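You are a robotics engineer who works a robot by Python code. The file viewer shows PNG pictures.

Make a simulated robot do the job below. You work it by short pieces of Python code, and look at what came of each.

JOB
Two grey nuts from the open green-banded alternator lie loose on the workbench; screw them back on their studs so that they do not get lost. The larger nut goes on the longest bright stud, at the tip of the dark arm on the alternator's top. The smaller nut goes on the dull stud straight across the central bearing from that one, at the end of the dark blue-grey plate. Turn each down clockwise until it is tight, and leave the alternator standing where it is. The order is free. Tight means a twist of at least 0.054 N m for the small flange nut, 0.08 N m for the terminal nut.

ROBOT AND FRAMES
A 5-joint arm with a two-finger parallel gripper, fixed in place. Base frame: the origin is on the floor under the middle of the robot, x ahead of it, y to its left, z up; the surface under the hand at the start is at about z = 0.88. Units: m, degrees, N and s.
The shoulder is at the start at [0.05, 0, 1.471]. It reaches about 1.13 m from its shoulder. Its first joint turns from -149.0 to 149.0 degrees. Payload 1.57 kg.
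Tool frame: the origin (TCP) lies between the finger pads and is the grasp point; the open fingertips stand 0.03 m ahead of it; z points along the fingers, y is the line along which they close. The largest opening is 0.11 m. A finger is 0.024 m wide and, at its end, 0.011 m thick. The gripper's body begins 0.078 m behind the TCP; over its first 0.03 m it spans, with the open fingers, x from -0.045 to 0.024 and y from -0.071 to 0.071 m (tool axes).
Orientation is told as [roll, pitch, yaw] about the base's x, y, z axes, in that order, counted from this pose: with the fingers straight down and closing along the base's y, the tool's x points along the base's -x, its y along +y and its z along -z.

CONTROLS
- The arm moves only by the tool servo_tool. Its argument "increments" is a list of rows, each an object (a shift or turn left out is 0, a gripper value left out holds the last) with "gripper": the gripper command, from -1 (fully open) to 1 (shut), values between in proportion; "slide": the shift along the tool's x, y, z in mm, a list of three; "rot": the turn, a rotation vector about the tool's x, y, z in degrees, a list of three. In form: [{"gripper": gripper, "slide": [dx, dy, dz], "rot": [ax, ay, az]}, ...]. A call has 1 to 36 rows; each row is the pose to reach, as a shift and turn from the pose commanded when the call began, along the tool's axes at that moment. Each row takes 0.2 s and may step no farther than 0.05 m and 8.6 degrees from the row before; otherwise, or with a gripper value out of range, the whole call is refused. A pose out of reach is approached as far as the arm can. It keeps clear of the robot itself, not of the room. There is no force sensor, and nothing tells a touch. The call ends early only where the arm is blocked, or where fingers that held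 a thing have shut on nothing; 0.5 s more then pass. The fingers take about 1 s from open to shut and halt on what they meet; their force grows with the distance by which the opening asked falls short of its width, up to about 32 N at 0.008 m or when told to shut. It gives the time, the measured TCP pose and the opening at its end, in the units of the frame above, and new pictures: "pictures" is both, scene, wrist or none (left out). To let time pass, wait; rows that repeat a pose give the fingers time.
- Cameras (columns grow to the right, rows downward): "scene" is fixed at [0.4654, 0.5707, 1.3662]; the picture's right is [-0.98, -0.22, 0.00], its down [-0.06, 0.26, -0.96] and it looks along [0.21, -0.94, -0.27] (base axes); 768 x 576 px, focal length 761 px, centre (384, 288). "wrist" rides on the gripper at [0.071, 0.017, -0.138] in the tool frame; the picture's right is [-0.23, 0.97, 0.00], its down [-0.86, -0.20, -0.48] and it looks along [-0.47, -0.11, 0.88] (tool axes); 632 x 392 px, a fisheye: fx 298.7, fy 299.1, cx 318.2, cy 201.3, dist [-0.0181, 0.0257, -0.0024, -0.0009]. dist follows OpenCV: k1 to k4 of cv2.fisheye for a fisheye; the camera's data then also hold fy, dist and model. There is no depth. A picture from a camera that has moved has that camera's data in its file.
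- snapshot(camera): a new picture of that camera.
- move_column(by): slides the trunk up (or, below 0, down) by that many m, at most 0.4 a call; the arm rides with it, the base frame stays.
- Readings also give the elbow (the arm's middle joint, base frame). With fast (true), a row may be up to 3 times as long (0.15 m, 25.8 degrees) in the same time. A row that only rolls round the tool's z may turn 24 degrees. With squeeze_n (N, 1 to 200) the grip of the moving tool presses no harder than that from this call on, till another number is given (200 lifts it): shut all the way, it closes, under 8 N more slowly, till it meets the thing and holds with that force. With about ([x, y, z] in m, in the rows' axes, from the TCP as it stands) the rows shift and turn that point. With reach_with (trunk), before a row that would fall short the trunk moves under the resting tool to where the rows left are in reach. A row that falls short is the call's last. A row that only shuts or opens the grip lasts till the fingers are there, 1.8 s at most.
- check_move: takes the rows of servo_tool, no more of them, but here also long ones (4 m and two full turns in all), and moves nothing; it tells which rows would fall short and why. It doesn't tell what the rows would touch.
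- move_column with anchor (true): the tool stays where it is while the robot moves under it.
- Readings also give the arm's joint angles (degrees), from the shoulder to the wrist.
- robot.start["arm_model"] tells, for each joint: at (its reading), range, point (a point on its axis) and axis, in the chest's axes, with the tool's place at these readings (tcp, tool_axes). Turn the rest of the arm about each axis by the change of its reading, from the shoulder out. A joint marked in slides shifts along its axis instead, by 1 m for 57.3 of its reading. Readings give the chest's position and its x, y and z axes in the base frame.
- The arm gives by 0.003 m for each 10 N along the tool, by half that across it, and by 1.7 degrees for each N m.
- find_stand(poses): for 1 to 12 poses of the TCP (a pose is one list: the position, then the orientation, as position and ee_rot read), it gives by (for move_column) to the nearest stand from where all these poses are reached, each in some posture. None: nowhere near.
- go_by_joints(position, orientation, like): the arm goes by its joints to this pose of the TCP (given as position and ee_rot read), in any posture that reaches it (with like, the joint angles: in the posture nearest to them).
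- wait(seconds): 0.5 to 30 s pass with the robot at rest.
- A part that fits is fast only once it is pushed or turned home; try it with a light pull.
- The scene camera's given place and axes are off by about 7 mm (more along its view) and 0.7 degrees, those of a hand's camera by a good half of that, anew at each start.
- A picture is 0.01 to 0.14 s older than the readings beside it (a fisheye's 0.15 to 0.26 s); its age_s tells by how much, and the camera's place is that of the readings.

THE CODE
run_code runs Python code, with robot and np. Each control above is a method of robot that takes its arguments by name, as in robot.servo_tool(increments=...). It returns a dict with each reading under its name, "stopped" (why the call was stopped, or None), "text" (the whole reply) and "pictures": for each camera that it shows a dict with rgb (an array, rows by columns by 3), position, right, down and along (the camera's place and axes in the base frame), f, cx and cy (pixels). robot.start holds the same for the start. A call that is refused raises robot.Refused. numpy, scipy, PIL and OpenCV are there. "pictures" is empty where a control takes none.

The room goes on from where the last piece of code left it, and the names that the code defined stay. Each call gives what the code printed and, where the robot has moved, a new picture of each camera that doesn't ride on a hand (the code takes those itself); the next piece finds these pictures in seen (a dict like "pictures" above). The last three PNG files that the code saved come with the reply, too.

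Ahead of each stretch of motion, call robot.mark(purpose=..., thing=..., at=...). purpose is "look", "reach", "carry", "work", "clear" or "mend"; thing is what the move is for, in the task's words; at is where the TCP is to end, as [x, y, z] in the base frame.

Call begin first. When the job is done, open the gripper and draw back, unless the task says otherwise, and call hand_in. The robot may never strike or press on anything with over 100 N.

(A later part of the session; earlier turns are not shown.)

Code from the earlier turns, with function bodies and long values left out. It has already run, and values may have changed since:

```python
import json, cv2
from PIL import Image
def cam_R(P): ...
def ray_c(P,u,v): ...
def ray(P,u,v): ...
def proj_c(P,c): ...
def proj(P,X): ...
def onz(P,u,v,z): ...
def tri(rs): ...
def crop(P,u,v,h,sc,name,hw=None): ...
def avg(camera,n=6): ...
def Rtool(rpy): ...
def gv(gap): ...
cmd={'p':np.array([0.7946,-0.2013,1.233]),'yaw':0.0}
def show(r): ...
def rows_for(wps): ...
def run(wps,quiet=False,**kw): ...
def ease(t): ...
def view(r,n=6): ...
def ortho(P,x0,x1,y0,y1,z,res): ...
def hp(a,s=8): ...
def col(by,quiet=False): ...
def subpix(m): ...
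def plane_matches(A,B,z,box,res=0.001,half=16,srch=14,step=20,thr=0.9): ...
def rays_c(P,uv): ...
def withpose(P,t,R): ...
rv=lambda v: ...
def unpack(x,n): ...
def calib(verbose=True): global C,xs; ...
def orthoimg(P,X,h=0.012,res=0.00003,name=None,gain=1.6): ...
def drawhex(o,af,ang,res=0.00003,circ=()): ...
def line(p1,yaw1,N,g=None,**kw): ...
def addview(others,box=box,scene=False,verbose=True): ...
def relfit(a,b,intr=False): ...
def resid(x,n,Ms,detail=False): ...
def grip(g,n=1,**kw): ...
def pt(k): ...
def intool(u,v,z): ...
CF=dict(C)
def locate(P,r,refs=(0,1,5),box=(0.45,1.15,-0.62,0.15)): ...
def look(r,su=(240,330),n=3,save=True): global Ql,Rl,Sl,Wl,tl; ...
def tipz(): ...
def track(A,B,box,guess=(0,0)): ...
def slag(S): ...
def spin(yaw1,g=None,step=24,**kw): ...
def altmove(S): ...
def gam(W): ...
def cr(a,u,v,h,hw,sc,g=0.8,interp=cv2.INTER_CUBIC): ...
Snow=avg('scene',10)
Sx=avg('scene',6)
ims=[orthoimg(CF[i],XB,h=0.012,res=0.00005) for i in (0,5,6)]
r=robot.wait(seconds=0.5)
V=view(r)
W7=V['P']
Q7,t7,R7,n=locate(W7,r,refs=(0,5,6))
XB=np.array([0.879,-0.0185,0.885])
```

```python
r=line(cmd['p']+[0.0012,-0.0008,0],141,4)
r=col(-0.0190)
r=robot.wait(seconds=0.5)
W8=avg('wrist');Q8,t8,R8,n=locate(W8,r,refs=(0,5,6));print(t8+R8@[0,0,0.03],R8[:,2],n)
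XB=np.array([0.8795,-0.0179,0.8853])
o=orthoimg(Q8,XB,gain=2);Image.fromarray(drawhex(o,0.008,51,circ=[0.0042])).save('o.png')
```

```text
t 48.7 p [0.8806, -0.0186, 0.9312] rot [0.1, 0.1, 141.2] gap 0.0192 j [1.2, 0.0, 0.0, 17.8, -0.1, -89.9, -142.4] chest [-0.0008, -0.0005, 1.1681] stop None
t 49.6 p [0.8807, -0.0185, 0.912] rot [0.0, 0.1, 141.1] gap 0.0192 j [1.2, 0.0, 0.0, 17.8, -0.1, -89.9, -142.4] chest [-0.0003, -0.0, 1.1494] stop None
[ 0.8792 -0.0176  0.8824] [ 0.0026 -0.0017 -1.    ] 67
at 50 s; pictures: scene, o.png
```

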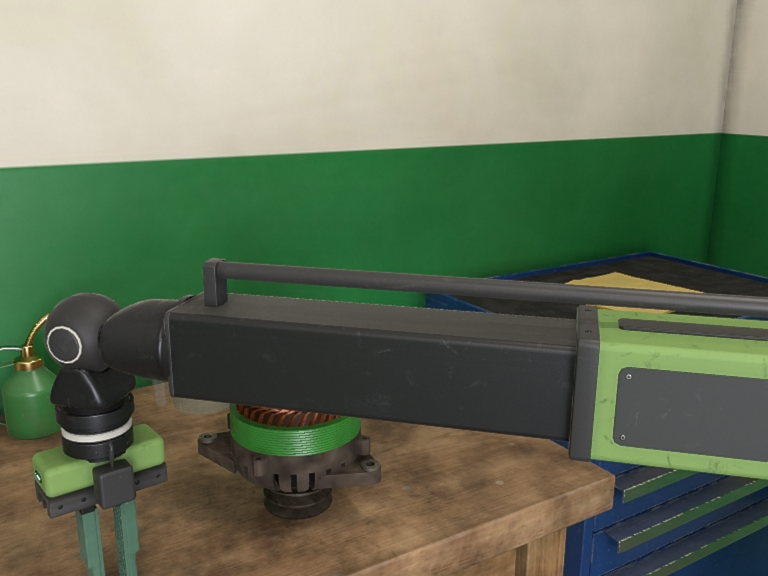

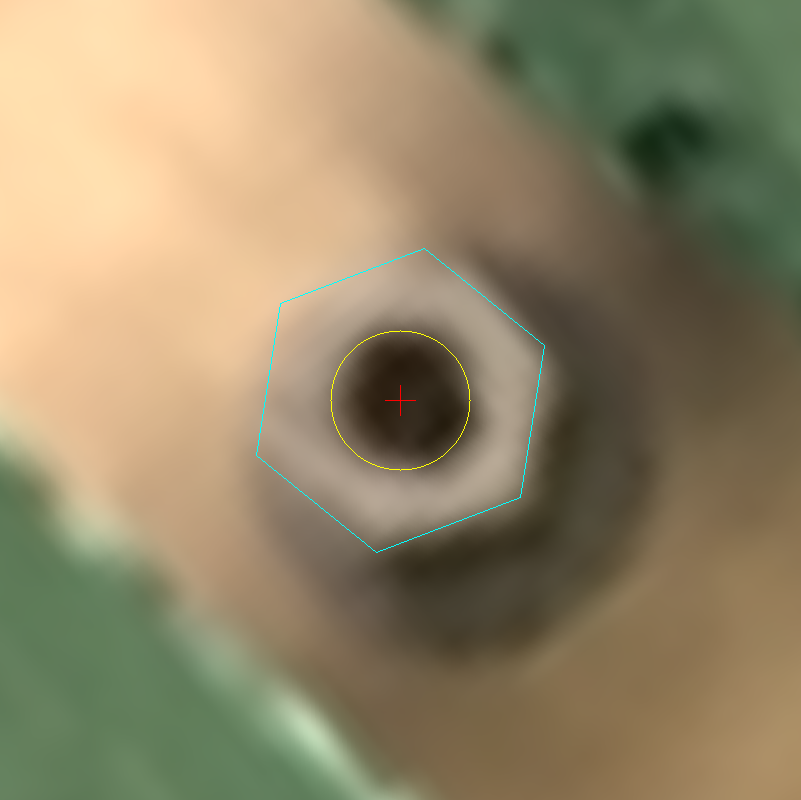

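```python
p=cmd['p']+[0.0004,-0.00025,0]
r=run([(p,141,None),(p,141,1)],squeeze_n=15)
Wg2=avg('wrist')
assert 0.0065<r['finger_gap']<0.0085
robot.mark(purpose='carry',thing='smaller nut',at=[0.7045,-0.2367,1.124])
r=col(1.153-cmd['p'][2])
assert 0.0065<r['finger_gap']<0.0085
r=line([0.7045+0.0012,-0.2367],106,11)
r=robot.wait(seconds=0.5)
W9=avg('wrist');S9=avg('scene');Q9,t9,R9,n=locate(W9,r);print(t9+R9@[0,0,0.03],R9[:,2],n)
Image.fromarray(np.hstack([cr(Wg2,320,168,28,20,16,0.7),cr(W9,320,168,28,20,16,0.7)])).save('a.png')
Image.fromarray(cr(S9,340,325,35,30,13)).save('b.png')
Image.fromarray(W9['rgb']).resize((1264,784),Image.LANCZOS).save('w.png')
```

```text
t 51.2 p [0.8807, -0.0186, 0.912] rot [0.1, 0.1, 141.1] gap 0.0072 j [1.2, 0.0, 0.0, 17.8, -0.1, -89.9, -142.4] chest [-0.0002, -0.0, 1.1495] stop None
t 54.4 p [0.8811, -0.0174, 1.1525] rot [0.0, 0.1, 141.1] gap 0.0071 j [1.3, 0.0, 0.0, 17.8, -0.1, -89.9, -142.4] chest [0.0002, 0.0019, 1.3914] stop None
t 57.0 p [0.706, -0.2361, 1.1546] rot [-0.2, -0.1, 105.9] gap 0.0071 j [19.9, 0.0, 0.0, 10.1, 0.1, -90.0, -125.9] chest [0.0001, 0.0018, 1.3918] stop None
[ 0.7053 -0.236   1.1236] [ 0.0009  0.0028 -1.    ] 256
at 58 s; pictures: scene, a.png, b.png, w.png
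```

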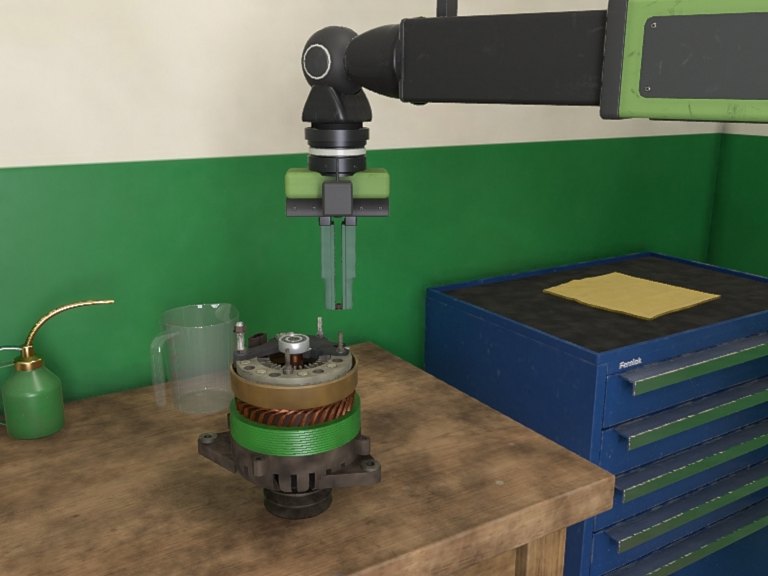

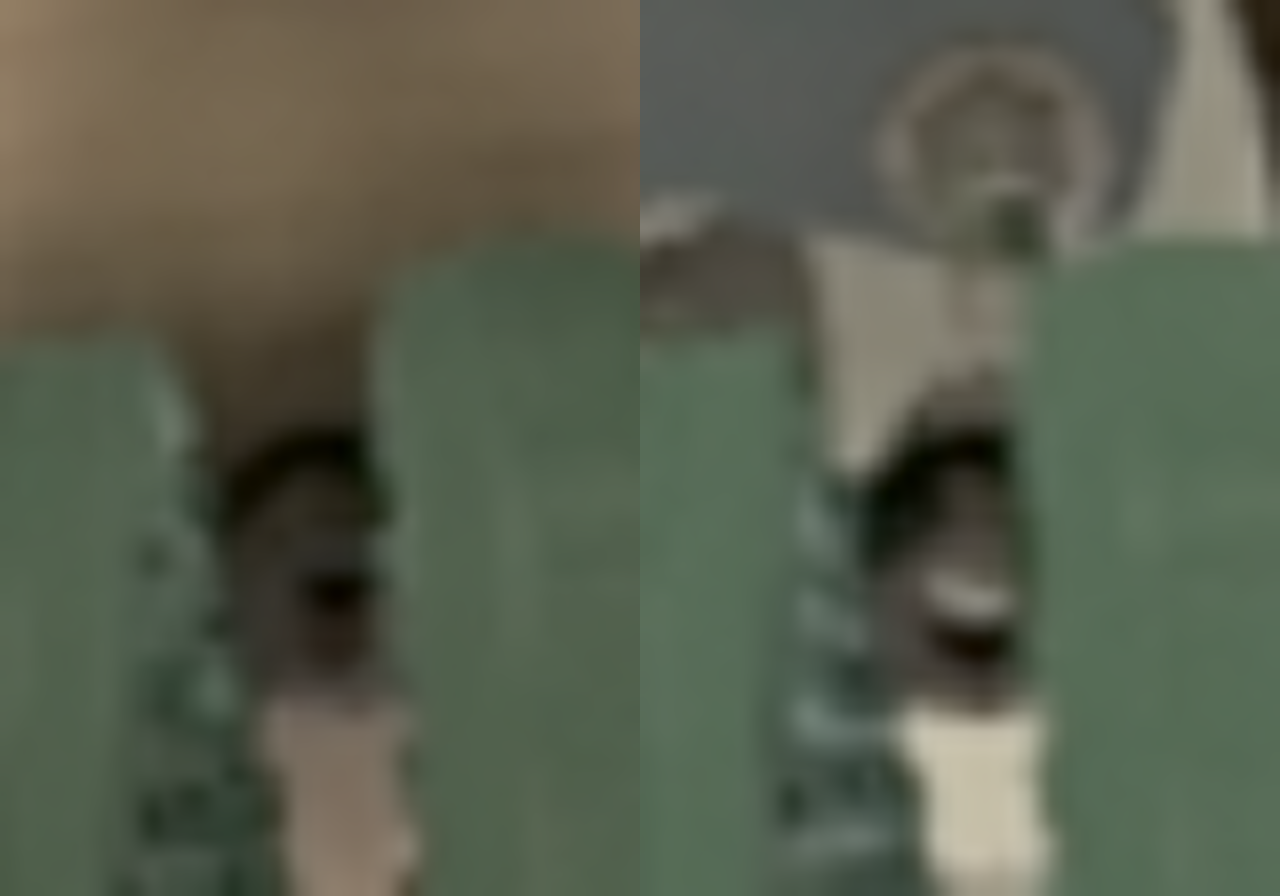

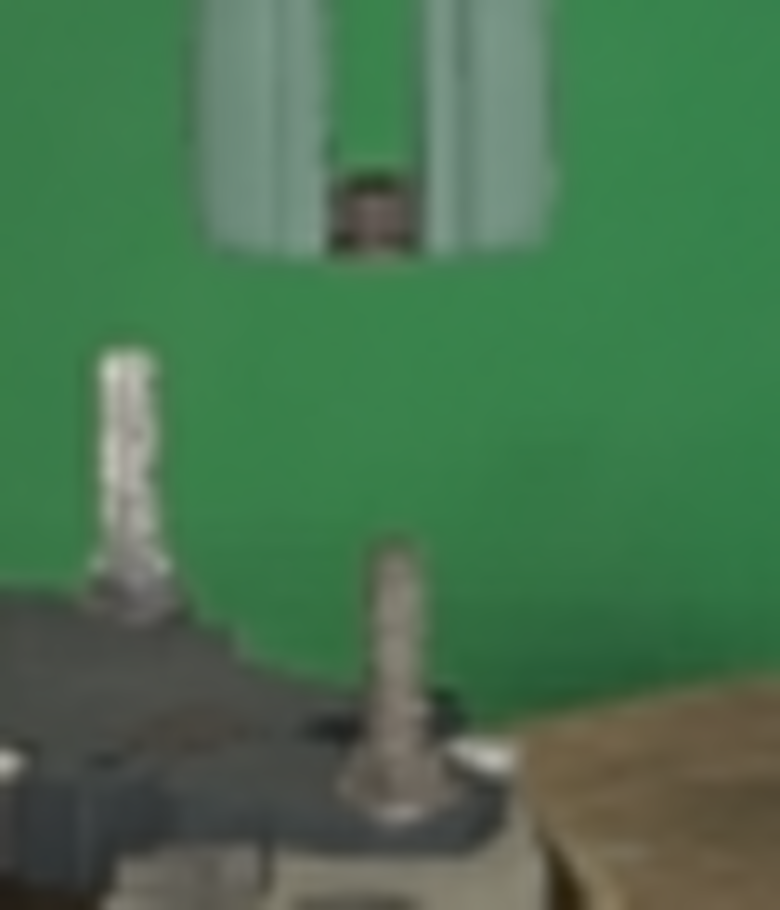

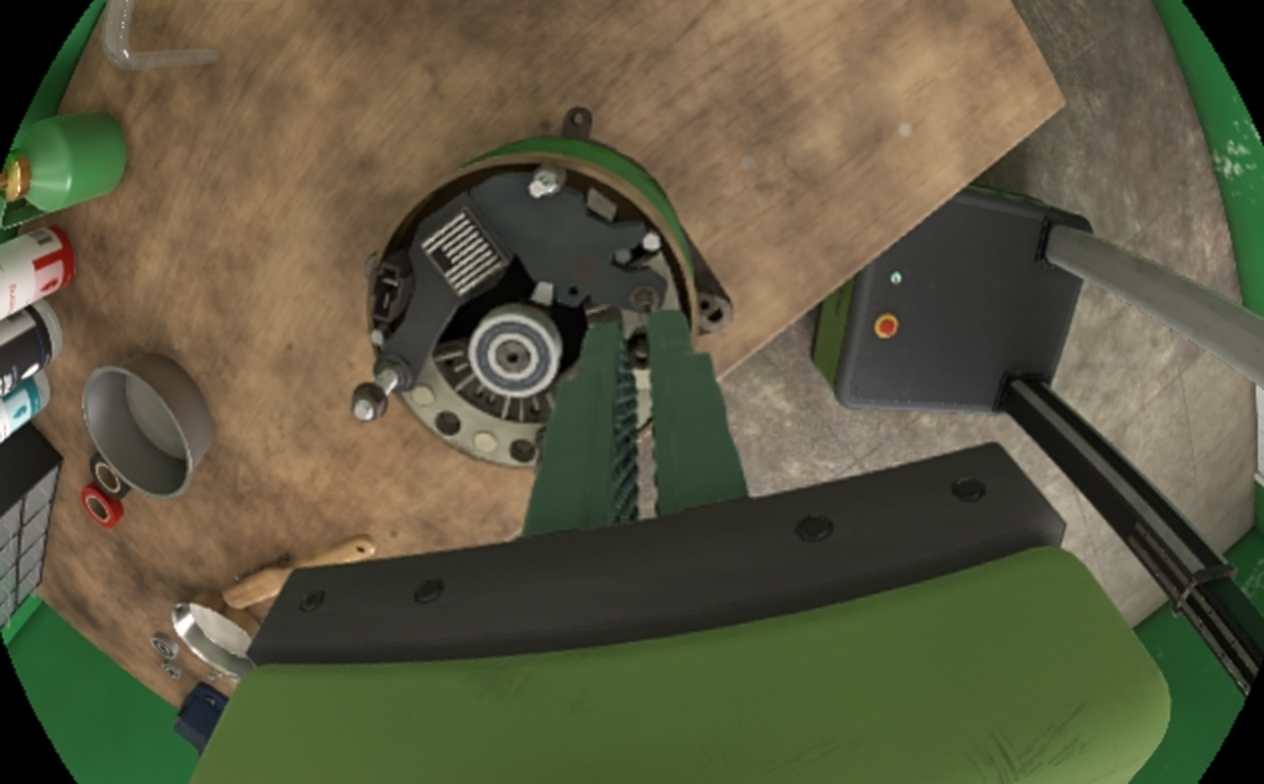

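```python
SC=CF['S']
Xw,e=tri([ray(SC,340.3,350.0),ray(Q9,321.6,149.0)]);print('washer',Xw,e,onz(Q9,321.6,149.0,1.0698))
Xn,e=tri([ray(SC,338.5,303.7),ray(Q9,320.25,177.9)]);print('nut top',Xn,e,R9.T@(Xn-t9))
o,d=ray(SC,340.0,331.4);print('tip',o+d*(Xw[1]-o[1])/d[1])
Xbear=onz(Q9,256,177.8,1.0872);Xlong=onz(Q9,182.5,205.2,1.1068);print(Xbear,Xlong,pt('bearing')[0],pt('long')[0],pt('dull')[0],pt('dullbase')[0])
o=orthoimg(Q9,Xw,gain=2.2);cv2.circle(o,(400,400),int(0.0055/0.00003),(255,255,0),1)
o2=orthoimg(Q9,Xbear,gain=1.5);o3=orthoimg(Q9,Xlong,gain=1.5)
Image.fromarray(np.hstack([o,o2,o3])).resize((1800,600)).save('o.png')
```

```text
washer [ 0.7037 -0.2359  1.0703] [np.float64(0.00014516411463519176), np.float64(0.00014516411463503446)] [ 0.7038 -0.2357  1.0698]
nut top [ 0.7053 -0.2359  1.126 ] [np.float64(0.00014743083845112777), np.float64(0.00014743083845104984)] [-0.0002  0.      0.0277]
tip [ 0.7037 -0.2359  1.0929]
[ 0.753  -0.2163  1.0872] [ 0.8092 -0.2001  1.1068] [ 0.7533 -0.2163  1.0872] [ 0.8101 -0.1969  1.1068] [ 0.7058 -0.239   1.0927] [ 0.7048 -0.2387  1.0699]
at 58 s; pictures: o.png
```

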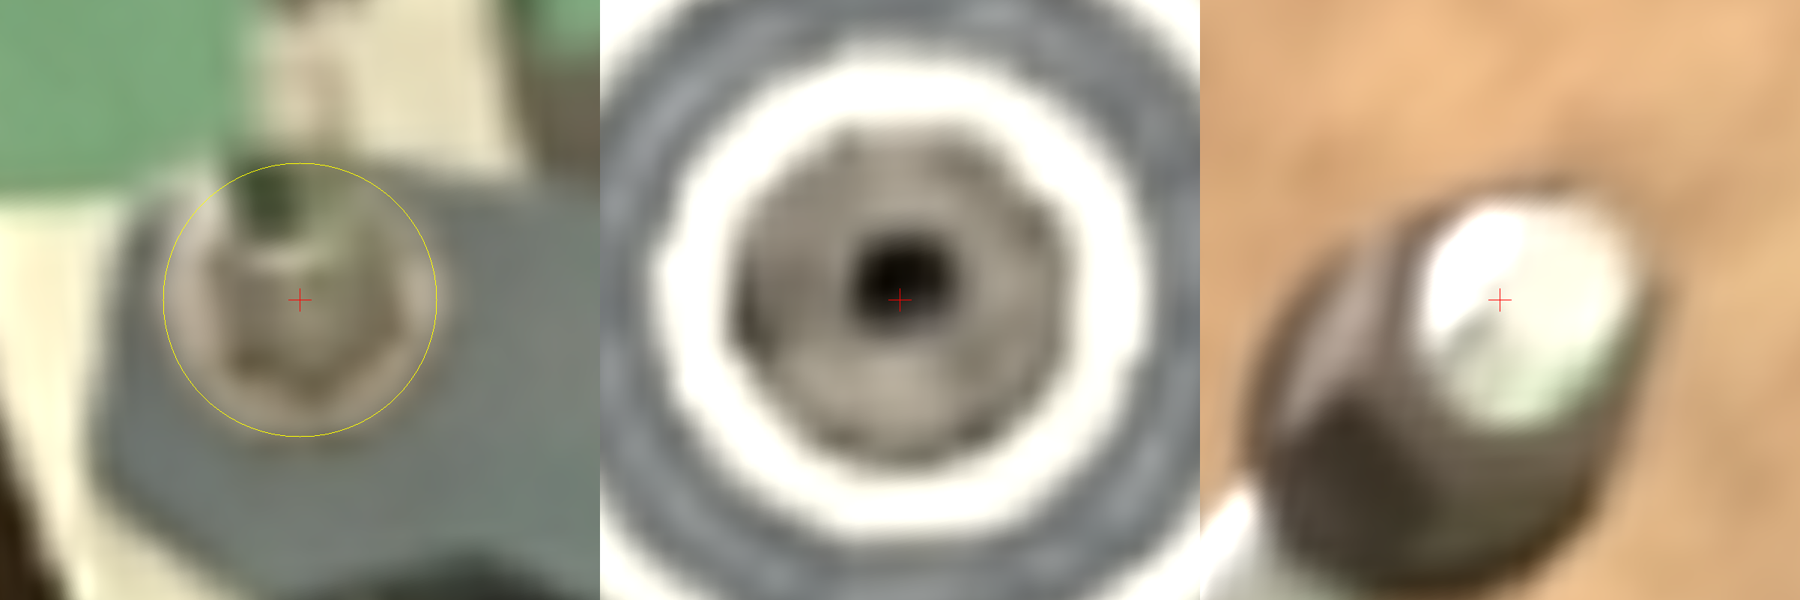

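```python
r=line(cmd['p']+[-0.0014,0,0],106,1)
r=col(-0.0245)
r=robot.wait(seconds=0.5)
look(r,su=(340,330),n=6,save=False)
print(tl+Rl@[-0.0001,0,0.033])
def pair(name='l.png'): Image.fromarray(np.hstack([cr(Wl,320,170,24,18,18,0.7),cr(Sl,340,334,24,18,18)])).save(name)
pair();S10=Sl;z10=cmd['p'][2]
```

```text
t 57.8 p [0.706, -0.2358, 1.1546] rot [-0.2, -0.1, 106.0] gap 0.0071 j [19.8, 0.0, 0.0, 10.1, 0.1, -90.0, -125.9] chest [0.0002, 0.0019, 1.3918] stop None
t 58.7 p [0.7037, -0.2359, 1.1287] rot [-0.1, 0.0, 106.0] gap 0.0071 j [19.9, 0.0, 0.0, 10.1, 0.0, -90.0, -125.9] chest [-0.0005, 0.0007, 1.3657] stop None
tip [ 0.7038 -0.236   1.0986] axis [ 0.0009  0.0017 -1.    ] 228
[ 0.7038 -0.2359  1.0956]
at 59 s; pictures: scene, l.png
```

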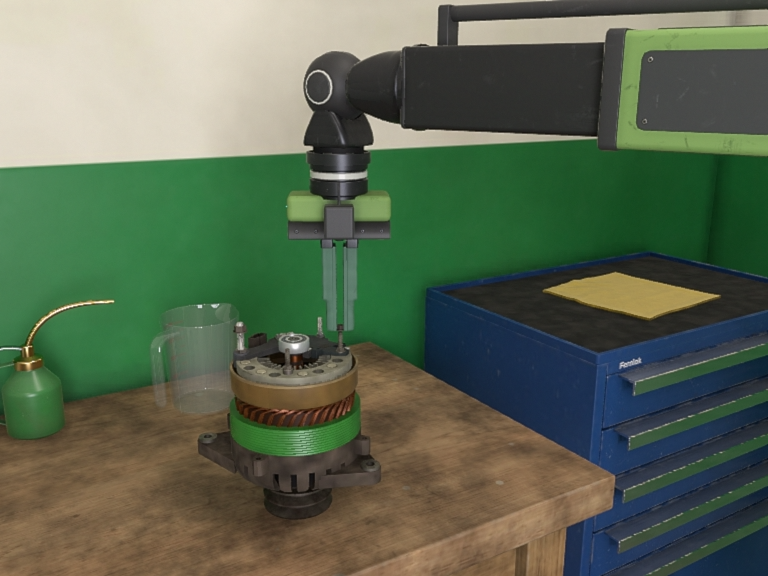

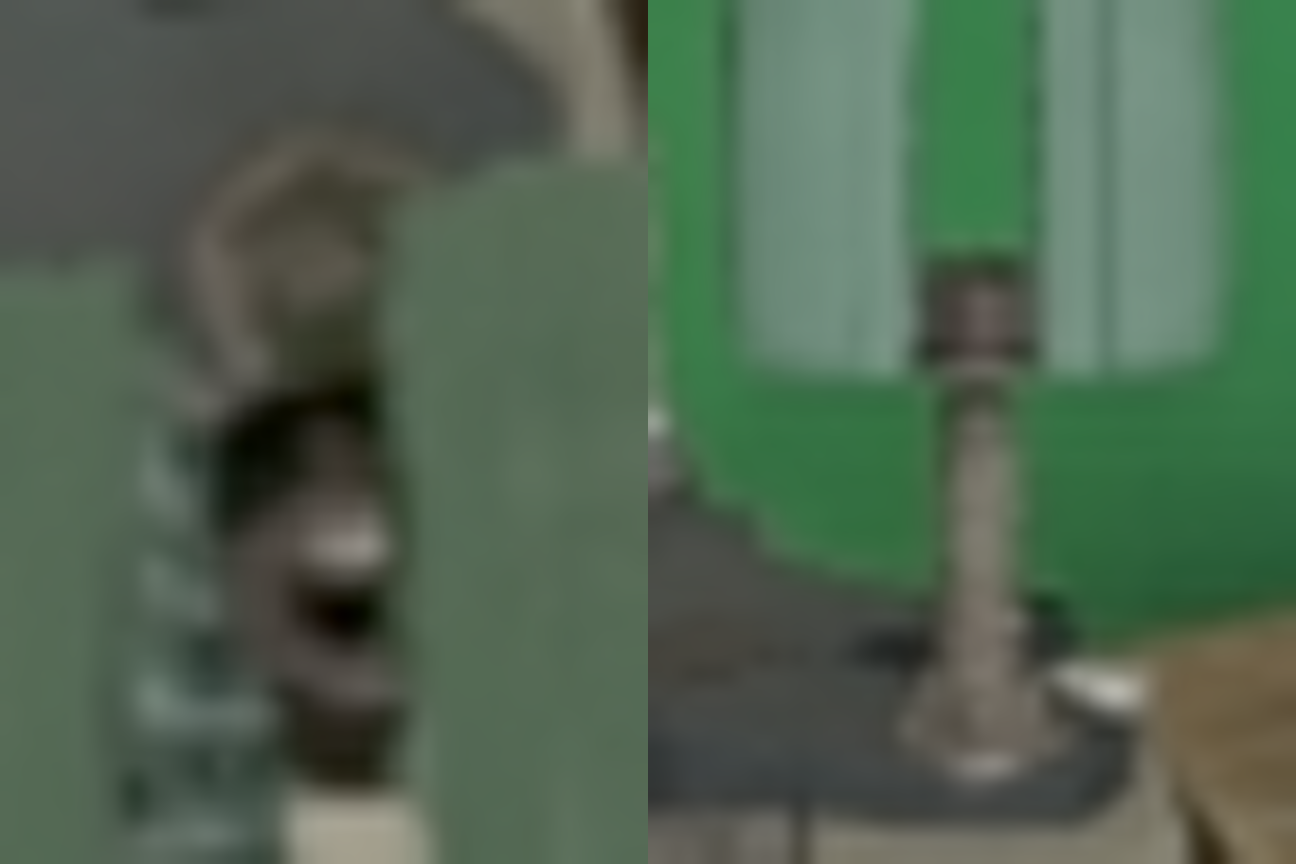

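```python
def nuty(S,exp):
    a=S10['fl'][326:332,337:344].astype(np.float32)
    up=lambda x:cv2.resize(x,None,fx=1,fy=8,interpolation=cv2.INTER_CUBIC)
    e=int(round(exp));y0=326+e-4
    m=cv2.matchTemplate(up(S['fl'][y0:332+e+2,337:344].astype(np.float32)),up(a),cv2.TM_SQDIFF)[:,0]
    return y0+np.argmin(m)/8-326
k=(proj(SC,[0.7038,-0.2359,1.085])-proj(SC,[0.7038,-0.2359,1.095]))[0][1]/10
strip=[cr(S10,340,338,20,9,16)]
for by in (0.0052,0.0025,0.0025):
    r=col(-by);S=avg('scene',4);dz=(z10-cmd['p'][2])*1e3
    hd=track(S10,S,(284,190,396,244),(0,dz*0.92))[0][1]/0.92
    nd=nuty(S,dz*k)/k;print('cmd',dz,'hand',hd,'nut',nd);strip.append(cr(S,340,338,20,9,16))
    if dz-nd>1.0: break
Image.fromarray(np.hstack(strip)).save('a.png')
```

```text
t 59.9 p [0.7033, -0.2373, 1.1245] rot [-0.2, -0.1, 106.0] gap 0.0071 j [19.9, 0.0, 0.0, 10.1, 0.1, -90.0, -126.0] chest [0.0003, 0.0005, 1.3617] stop None
cmd 5.200000000000093 hand 4.1872606 nut 4.693574754265816
t 60.6 p [0.7034, -0.2362, 1.1202] rot [-0.2, -0.1, 106.0] gap 0.0071 j [19.9, 0.0, 0.0, 10.1, 0.1, -90.0, -126.0] chest [0.0, -0.0009, 1.3587] stop None
cmd 7.70000000000004 hand 7.1864915 nut 7.5702818617190575
t 61.2 p [0.7037, -0.2357, 1.119] rot [-0.2, -0.1, 106.0] gap 0.0071 j [19.9, 0.0, 0.0, 10.1, 0.1, -90.0, -126.0] chest [-0.0003, 0.0001, 1.3563] stop None
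cmd 10.199999999999987 hand 9.467498 nut 9.841366420234776
at 61 s; pictures: scene, a.png
```

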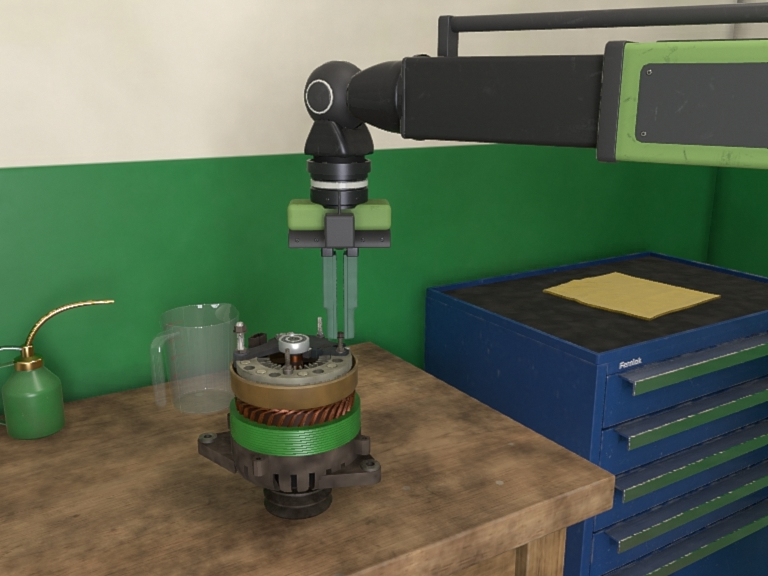

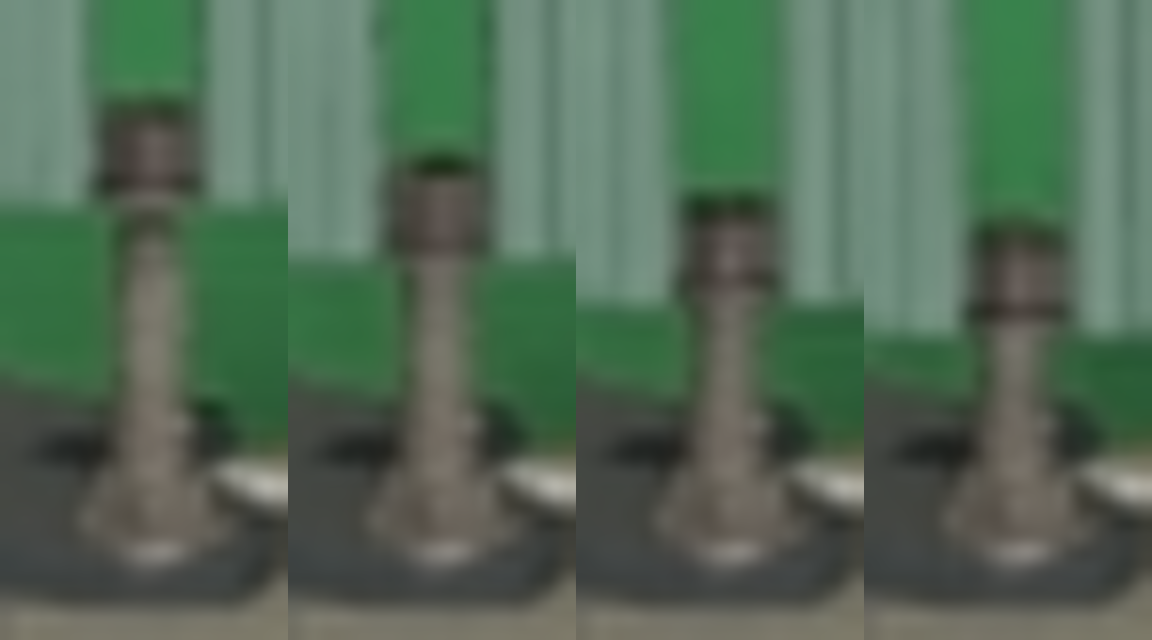

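```python
for by in (0.002,)*4:
    r=col(-by);S=avg('scene',4);dz=(z10-cmd['p'][2])*1e3
    hd=track(S10,S,(284,190,396,244),(0,dz*0.92))[0][1]/0.92
    nd=nuty(S,dz*k)/k;print('cmd',dz,'hand',hd,'nut',nd);strip.append(cr(S,340,338,20,9,16))
    if dz-nd>1.0: break
Image.fromarray(np.hstack(strip[3:])).save('a.png')
```

```text
t 61.8 p [0.7042, -0.2361, 1.1174] rot [-0.3, 0.1, 105.9] gap 0.0072 j [19.9, 0.0, 0.0, 10.1, 0.1, -89.8, -125.9] chest [-0.0019, 0.0011, 1.3545] stop None
cmd 12.199999999999989 hand 10.270525 nut 11.052611518109824
at 62 s; pictures: scene, a.png
```

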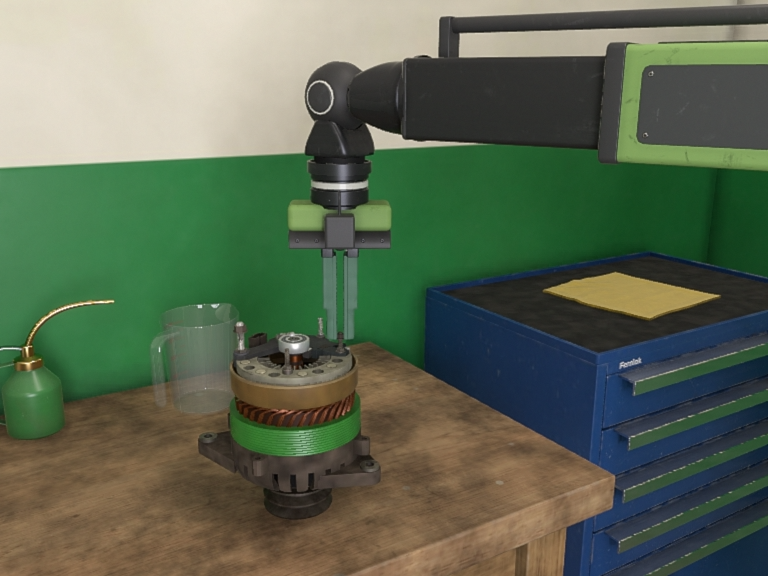

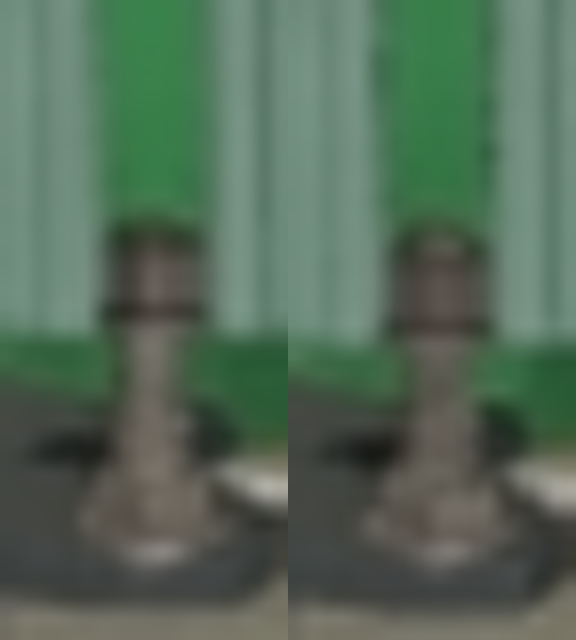

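```python
def alt2(S,ref=None):
    ref=ref or S10
    return np.round([track(ref,S,b)[0] for b in ((230,318,250,358),(274,330,312,356),(360,452,388,485),(192,432,220,462),(260,490,336,522))],2).tolist()
S=avg('scene',6);print(np.round(alt2(S),2).tolist())
look(r,n=4,save=False);pair()
```

```text
[[0.29, -0.05], [0.02, 0.01], [-0.34, 0.31], [0.38, -0.39], [-0.1, 0.02]]
tip [ 0.7039 -0.236   1.0884] axis [ 0.0024  0.002  -1.    ] 222
at 62 s; pictures: l.png
```

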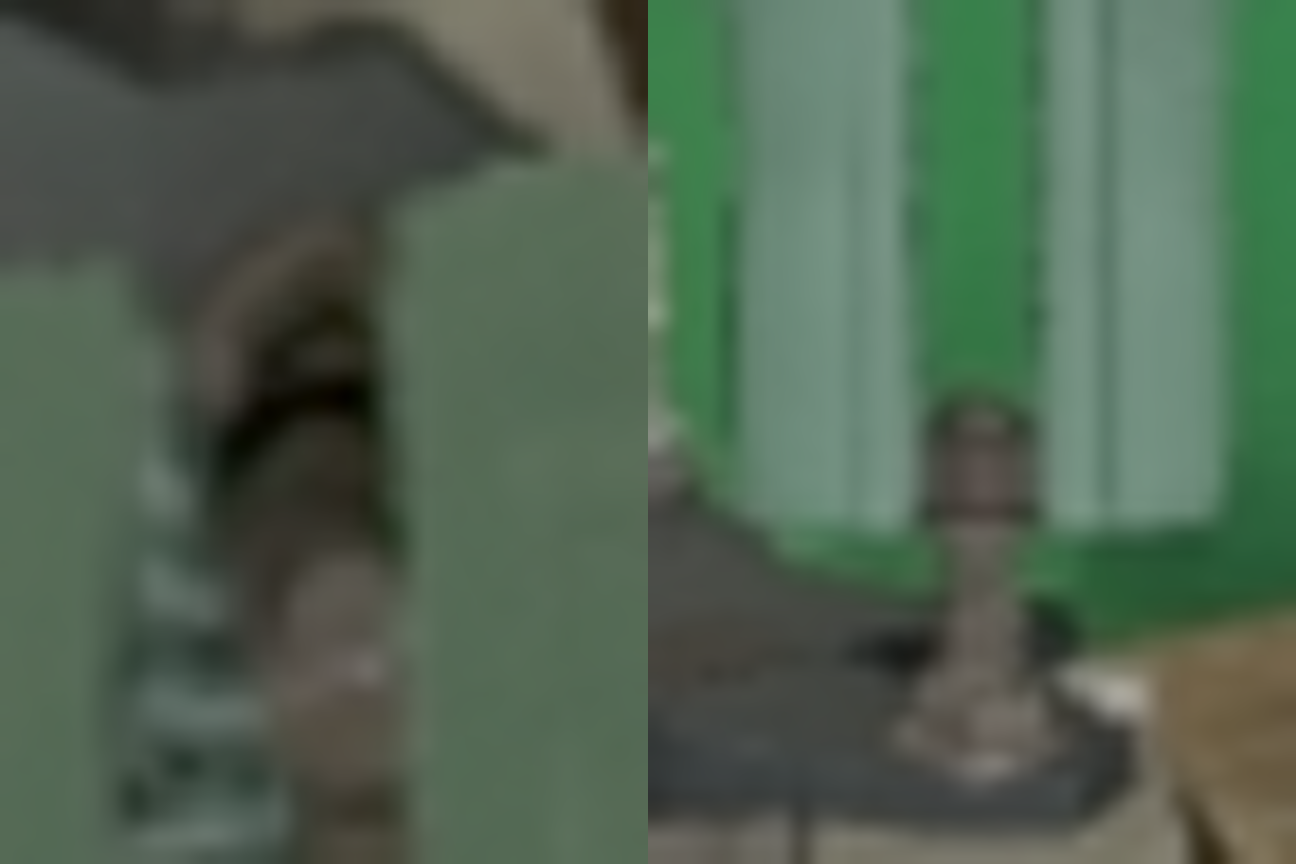

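```python
robot.mark(purpose='work',thing='smaller nut',at=[0.7038,-0.236,1.118])
fr=[(Wl,Sl)]
for y in (16,-74):
    r=spin(y);look(r,save=False);print(np.round(alt2(Sl),2).tolist());fr.append((Wl,Sl))
    if r['finger_gap']>0.0076: break
Image.fromarray(np.vstack([np.hstack([cr(w,320,175,18,16,15,0.6) for w,s in fr]),np.hstack([cr(s,340,338,18,16,15) for w,s in fr])])).save('a.png')
```

```text
t 63.1 p [0.7042, -0.2359, 1.1185] rot [0.1, -0.1, 16.1] gap 0.0077 j [19.9, 0.0, 0.0, 10.1, 0.1, -90.0, -36.1] chest [-0.0013, 0.0006, 1.3546] stop None
tip [ 0.7039 -0.2346  1.0877] axis [-0.0009  0.002  -1.    ] 270
[[0.24, -0.44], [-0.04, 0.02], [-0.93, 0.71], [0.96, -1.01], [-0.23, 0.05]]
at 63 s; pictures: scene, a.png
```

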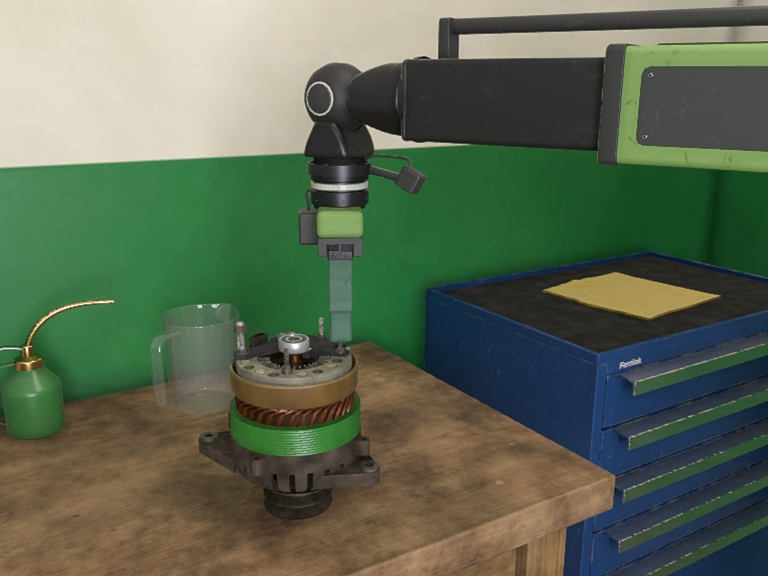

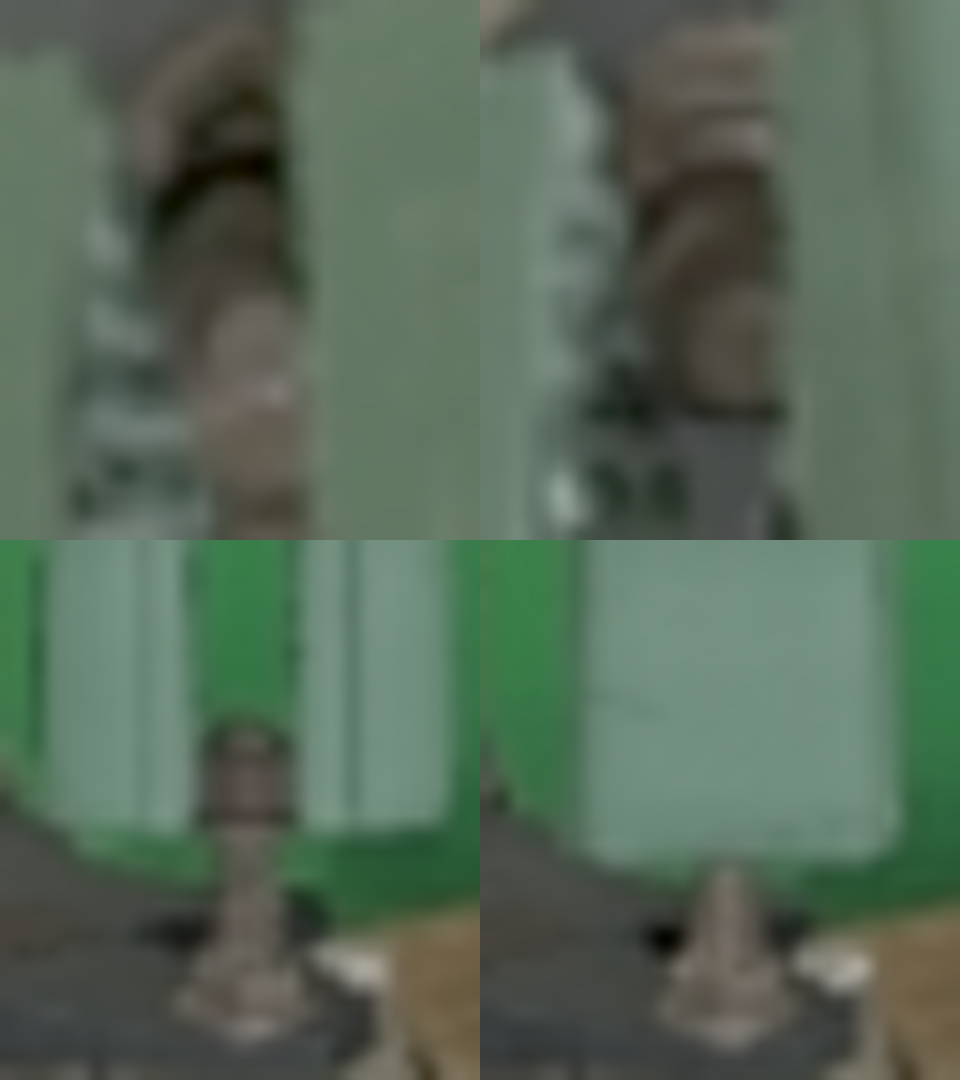

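```python
fr=[(Wl,Sl,Ql,tl+Rl@[0,0,0.0275])]
for y in (-4,-24):
    r=spin(y);look(r,save=False);print(np.round(alt2(Sl),2).tolist());fr.append((Wl,Sl,Ql,tl+Rl@[0,0,0.0275]))
def ostrip(fr,name='a.png'):
    Image.fromarray(np.vstack([np.hstack([cr(f[0],320,175,16,16,15,0.6) for f in fr]),np.hstack([orthoimg(f[2],f[3],h=0.0096,res=0.00004,gain=3.5)[:480,:480] for f in fr])])).save(name)
ostrip(fr)
```

```text
t 64.0 p [0.7045, -0.236, 1.1185] rot [0.2, 0.3, -3.4] gap 0.0072 j [19.8, 0.0, 0.0, 10.1, 0.1, -90.3, -16.4] chest [-0.0008, 0.0001, 1.3554] stop None
tip [ 0.704  -0.2349  1.0873] axis [-0.0065  0.0033 -1.    ] 320
[[0.35, -0.19], [-0.01, -0.01], [-0.69, 0.47], [0.62, -0.66], [-0.19, 0.04]]
t 64.7 p [0.7046, -0.2361, 1.1185] rot [0.1, 0.2, -23.9] gap 0.0072 j [19.8, 0.0, 0.0, 10.1, 0.1, -90.2, 4.0] chest [-0.0007, 0.0001, 1.3555] stop None
tip [ 0.704  -0.2351  1.0873] axis [-0.0077  0.0006 -1.    ] 263
[[0.32, -0.02], [0.02, -0.01], [-0.44, 0.3], [0.42, -0.48], [-0.1, 0.02]]
at 65 s; pictures: scene, a.png
```

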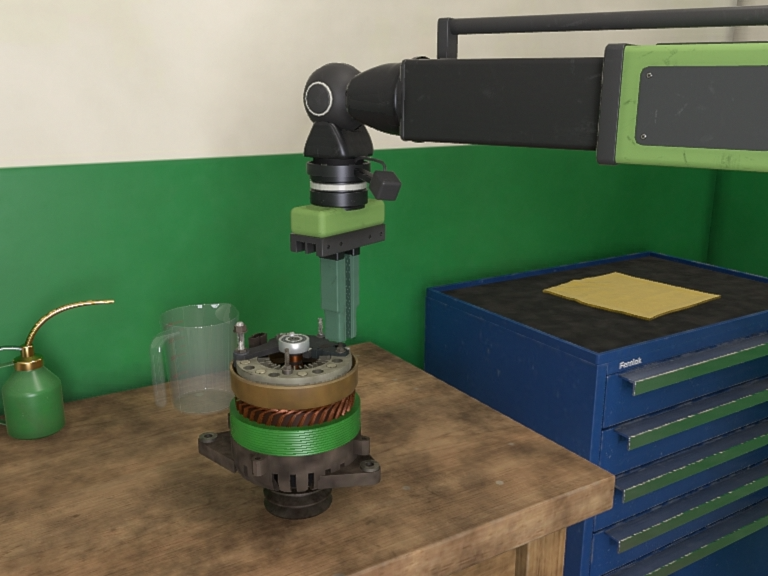

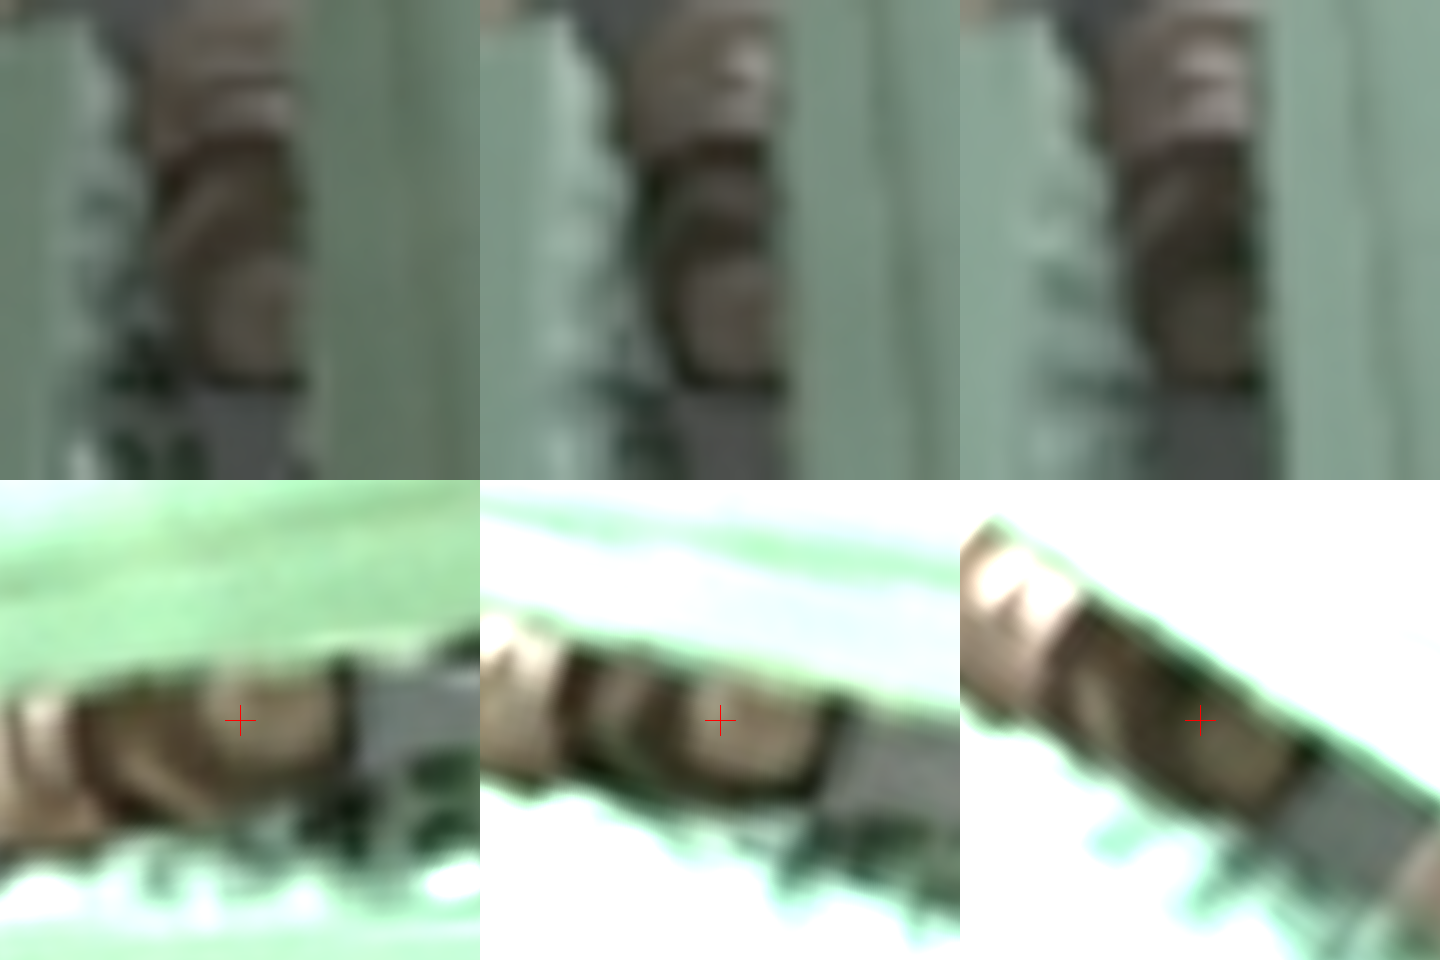

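```python
fr=[]
for y in (-44,-74):
    r=spin(y);look(r,save=False);print(np.round(alt2(Sl),2).tolist());fr.append((Wl,Sl,Ql,tl+Rl@[0,0,0.0275]))
ostrip(fr)
Image.fromarray(np.hstack(strip[3:]+[cr(Sl,340,338,20,9,16)])).save('b.png')
```

```text
t 65.5 p [0.7047, -0.2362, 1.1185] rot [0.1, 0.3, -43.9] gap 0.0072 j [19.9, 0.0, 0.0, 10.1, 0.3, -90.2, 23.9] chest [-0.0006, 0.0003, 1.3555] stop None
tip [ 0.7044 -0.2353  1.0872] axis [-0.0055  0.0069 -1.    ] 285
[[0.23, -0.04], [0.03, 0.03], [-0.41, 0.29], [0.35, -0.39], [-0.08, 0.01]]
t 66.5 p [0.7044, -0.2354, 1.1178] rot [-0.1, 0.2, -73.8] gap 0.0076 j [19.9, 0.0, 0.0, 10.1, 0.1, -90.2, 53.9] chest [-0.0005, 0.0001, 1.3555] stop None
tip [ 0.7043 -0.236   1.0868] axis [-0.0044  0.0033 -1.    ] 192
[[-0.01, -0.1], [-0.0, 0.01], [-0.09, 0.09], [0.13, -0.17], [-0.04, 0.01]]
at 67 s; pictures: scene, a.png, b.png
```

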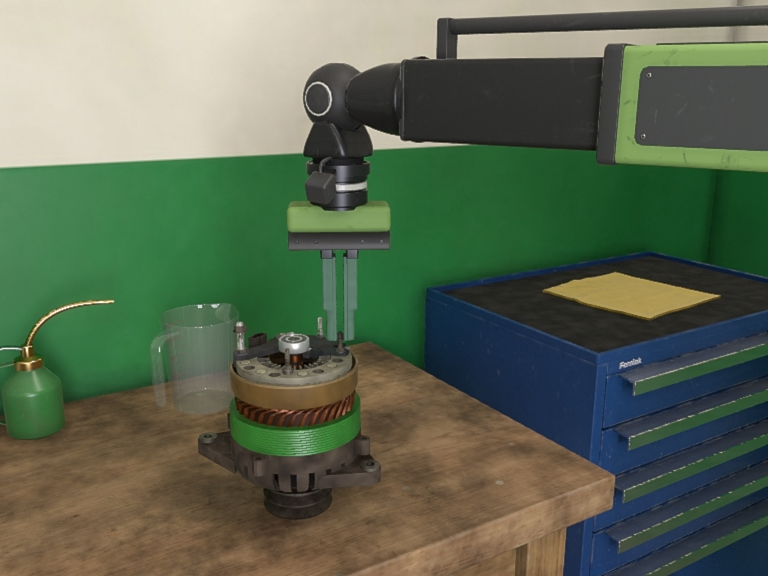

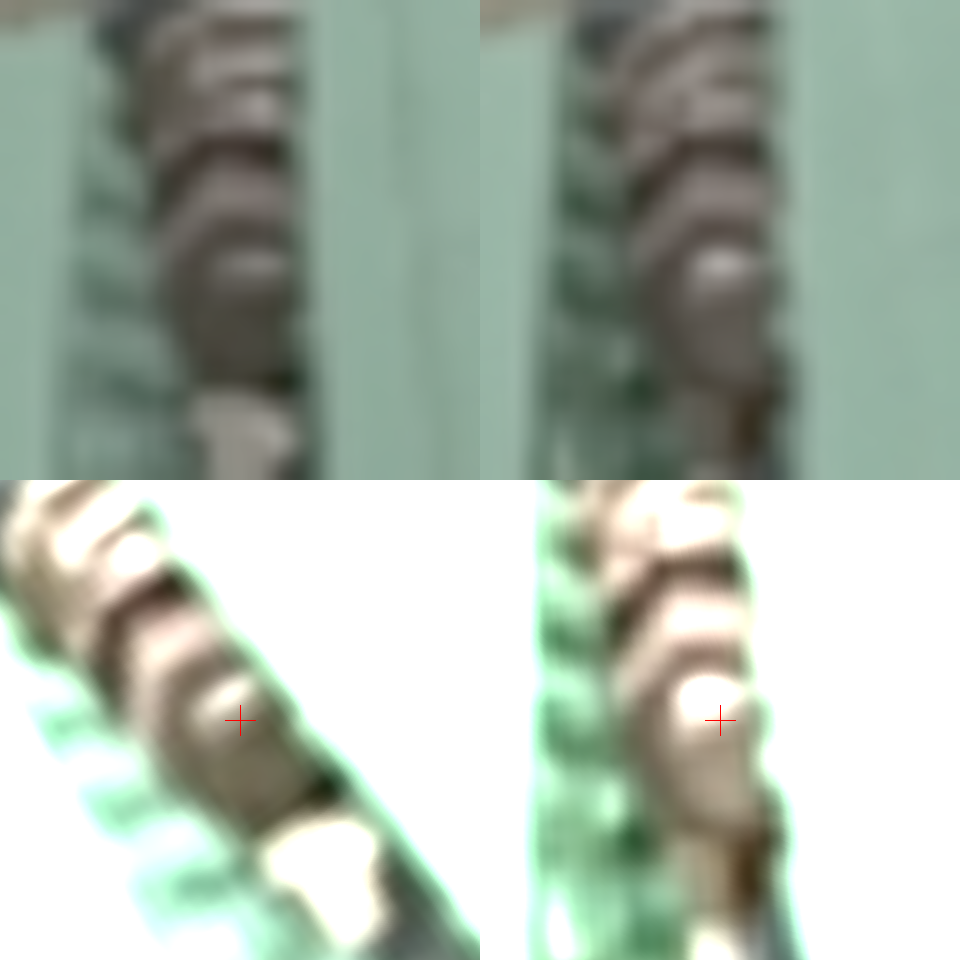

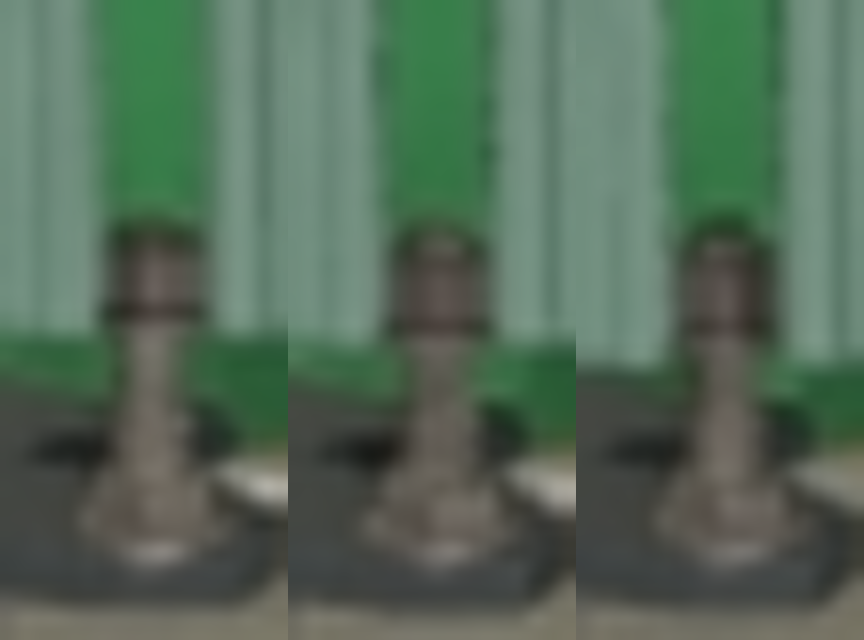

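```python
fr=[]
for y in (-119,-164,-188):
    r=spin(y);look(r,save=False);print(np.round(alt2(Sl),2).tolist());fr.append((Wl,Sl,Ql,tl+Rl@[0,0,0.0275]))
ostrip(fr)
```

```text
t 67.5 p [0.7045, -0.235, 1.1178] rot [0.0, 0.0, -119.2] gap 0.0077 j [19.8, 0.0, 0.0, 10.1, 0.0, -90.1, 99.4] chest [-0.0004, 0.0002, 1.3555] stop None
tip [ 0.7044 -0.2355  1.0868] axis [-0.0053  0.0015 -1.    ] 89
[[0.36, -0.03], [-0.02, -0.01], [-0.41, 0.31], [0.43, -0.49], [-0.12, 0.01]]
t 68.5 p [0.7046, -0.2352, 1.1177] rot [0.2, 0.1, -164.0] gap 0.0077 j [19.8, 0.0, 0.0, 10.0, 0.0, -89.9, 144.1] chest [-0.0004, -0.0, 1.3555] stop None
tip [ 0.7042 -0.2361  1.0872] axis [-0.0024  0.0037 -1.    ] 229
[[0.2, -0.04], [-0.02, 0.0], [-0.35, 0.29], [0.34, -0.38], [-0.06, 0.01]]
t 69.5 p [0.7045, -0.2352, 1.1176] rot [-0.2, 0.0, 172.2] gap 0.0077 j [19.8, 0.0, 0.0, 10.0, 0.1, -90.0, 168.0] chest [-0.0003, -0.0, 1.3555] stop None
tip [ 0.704  -0.2356  1.0871] axis [-0.0005  0.0058 -1.    ] 240
[[0.36, -0.09], [0.03, 0.02], [-0.56, 0.4], [0.52, -0.66], [-0.14, 0.01]]
at 69 s; pictures: scene, a.png
```

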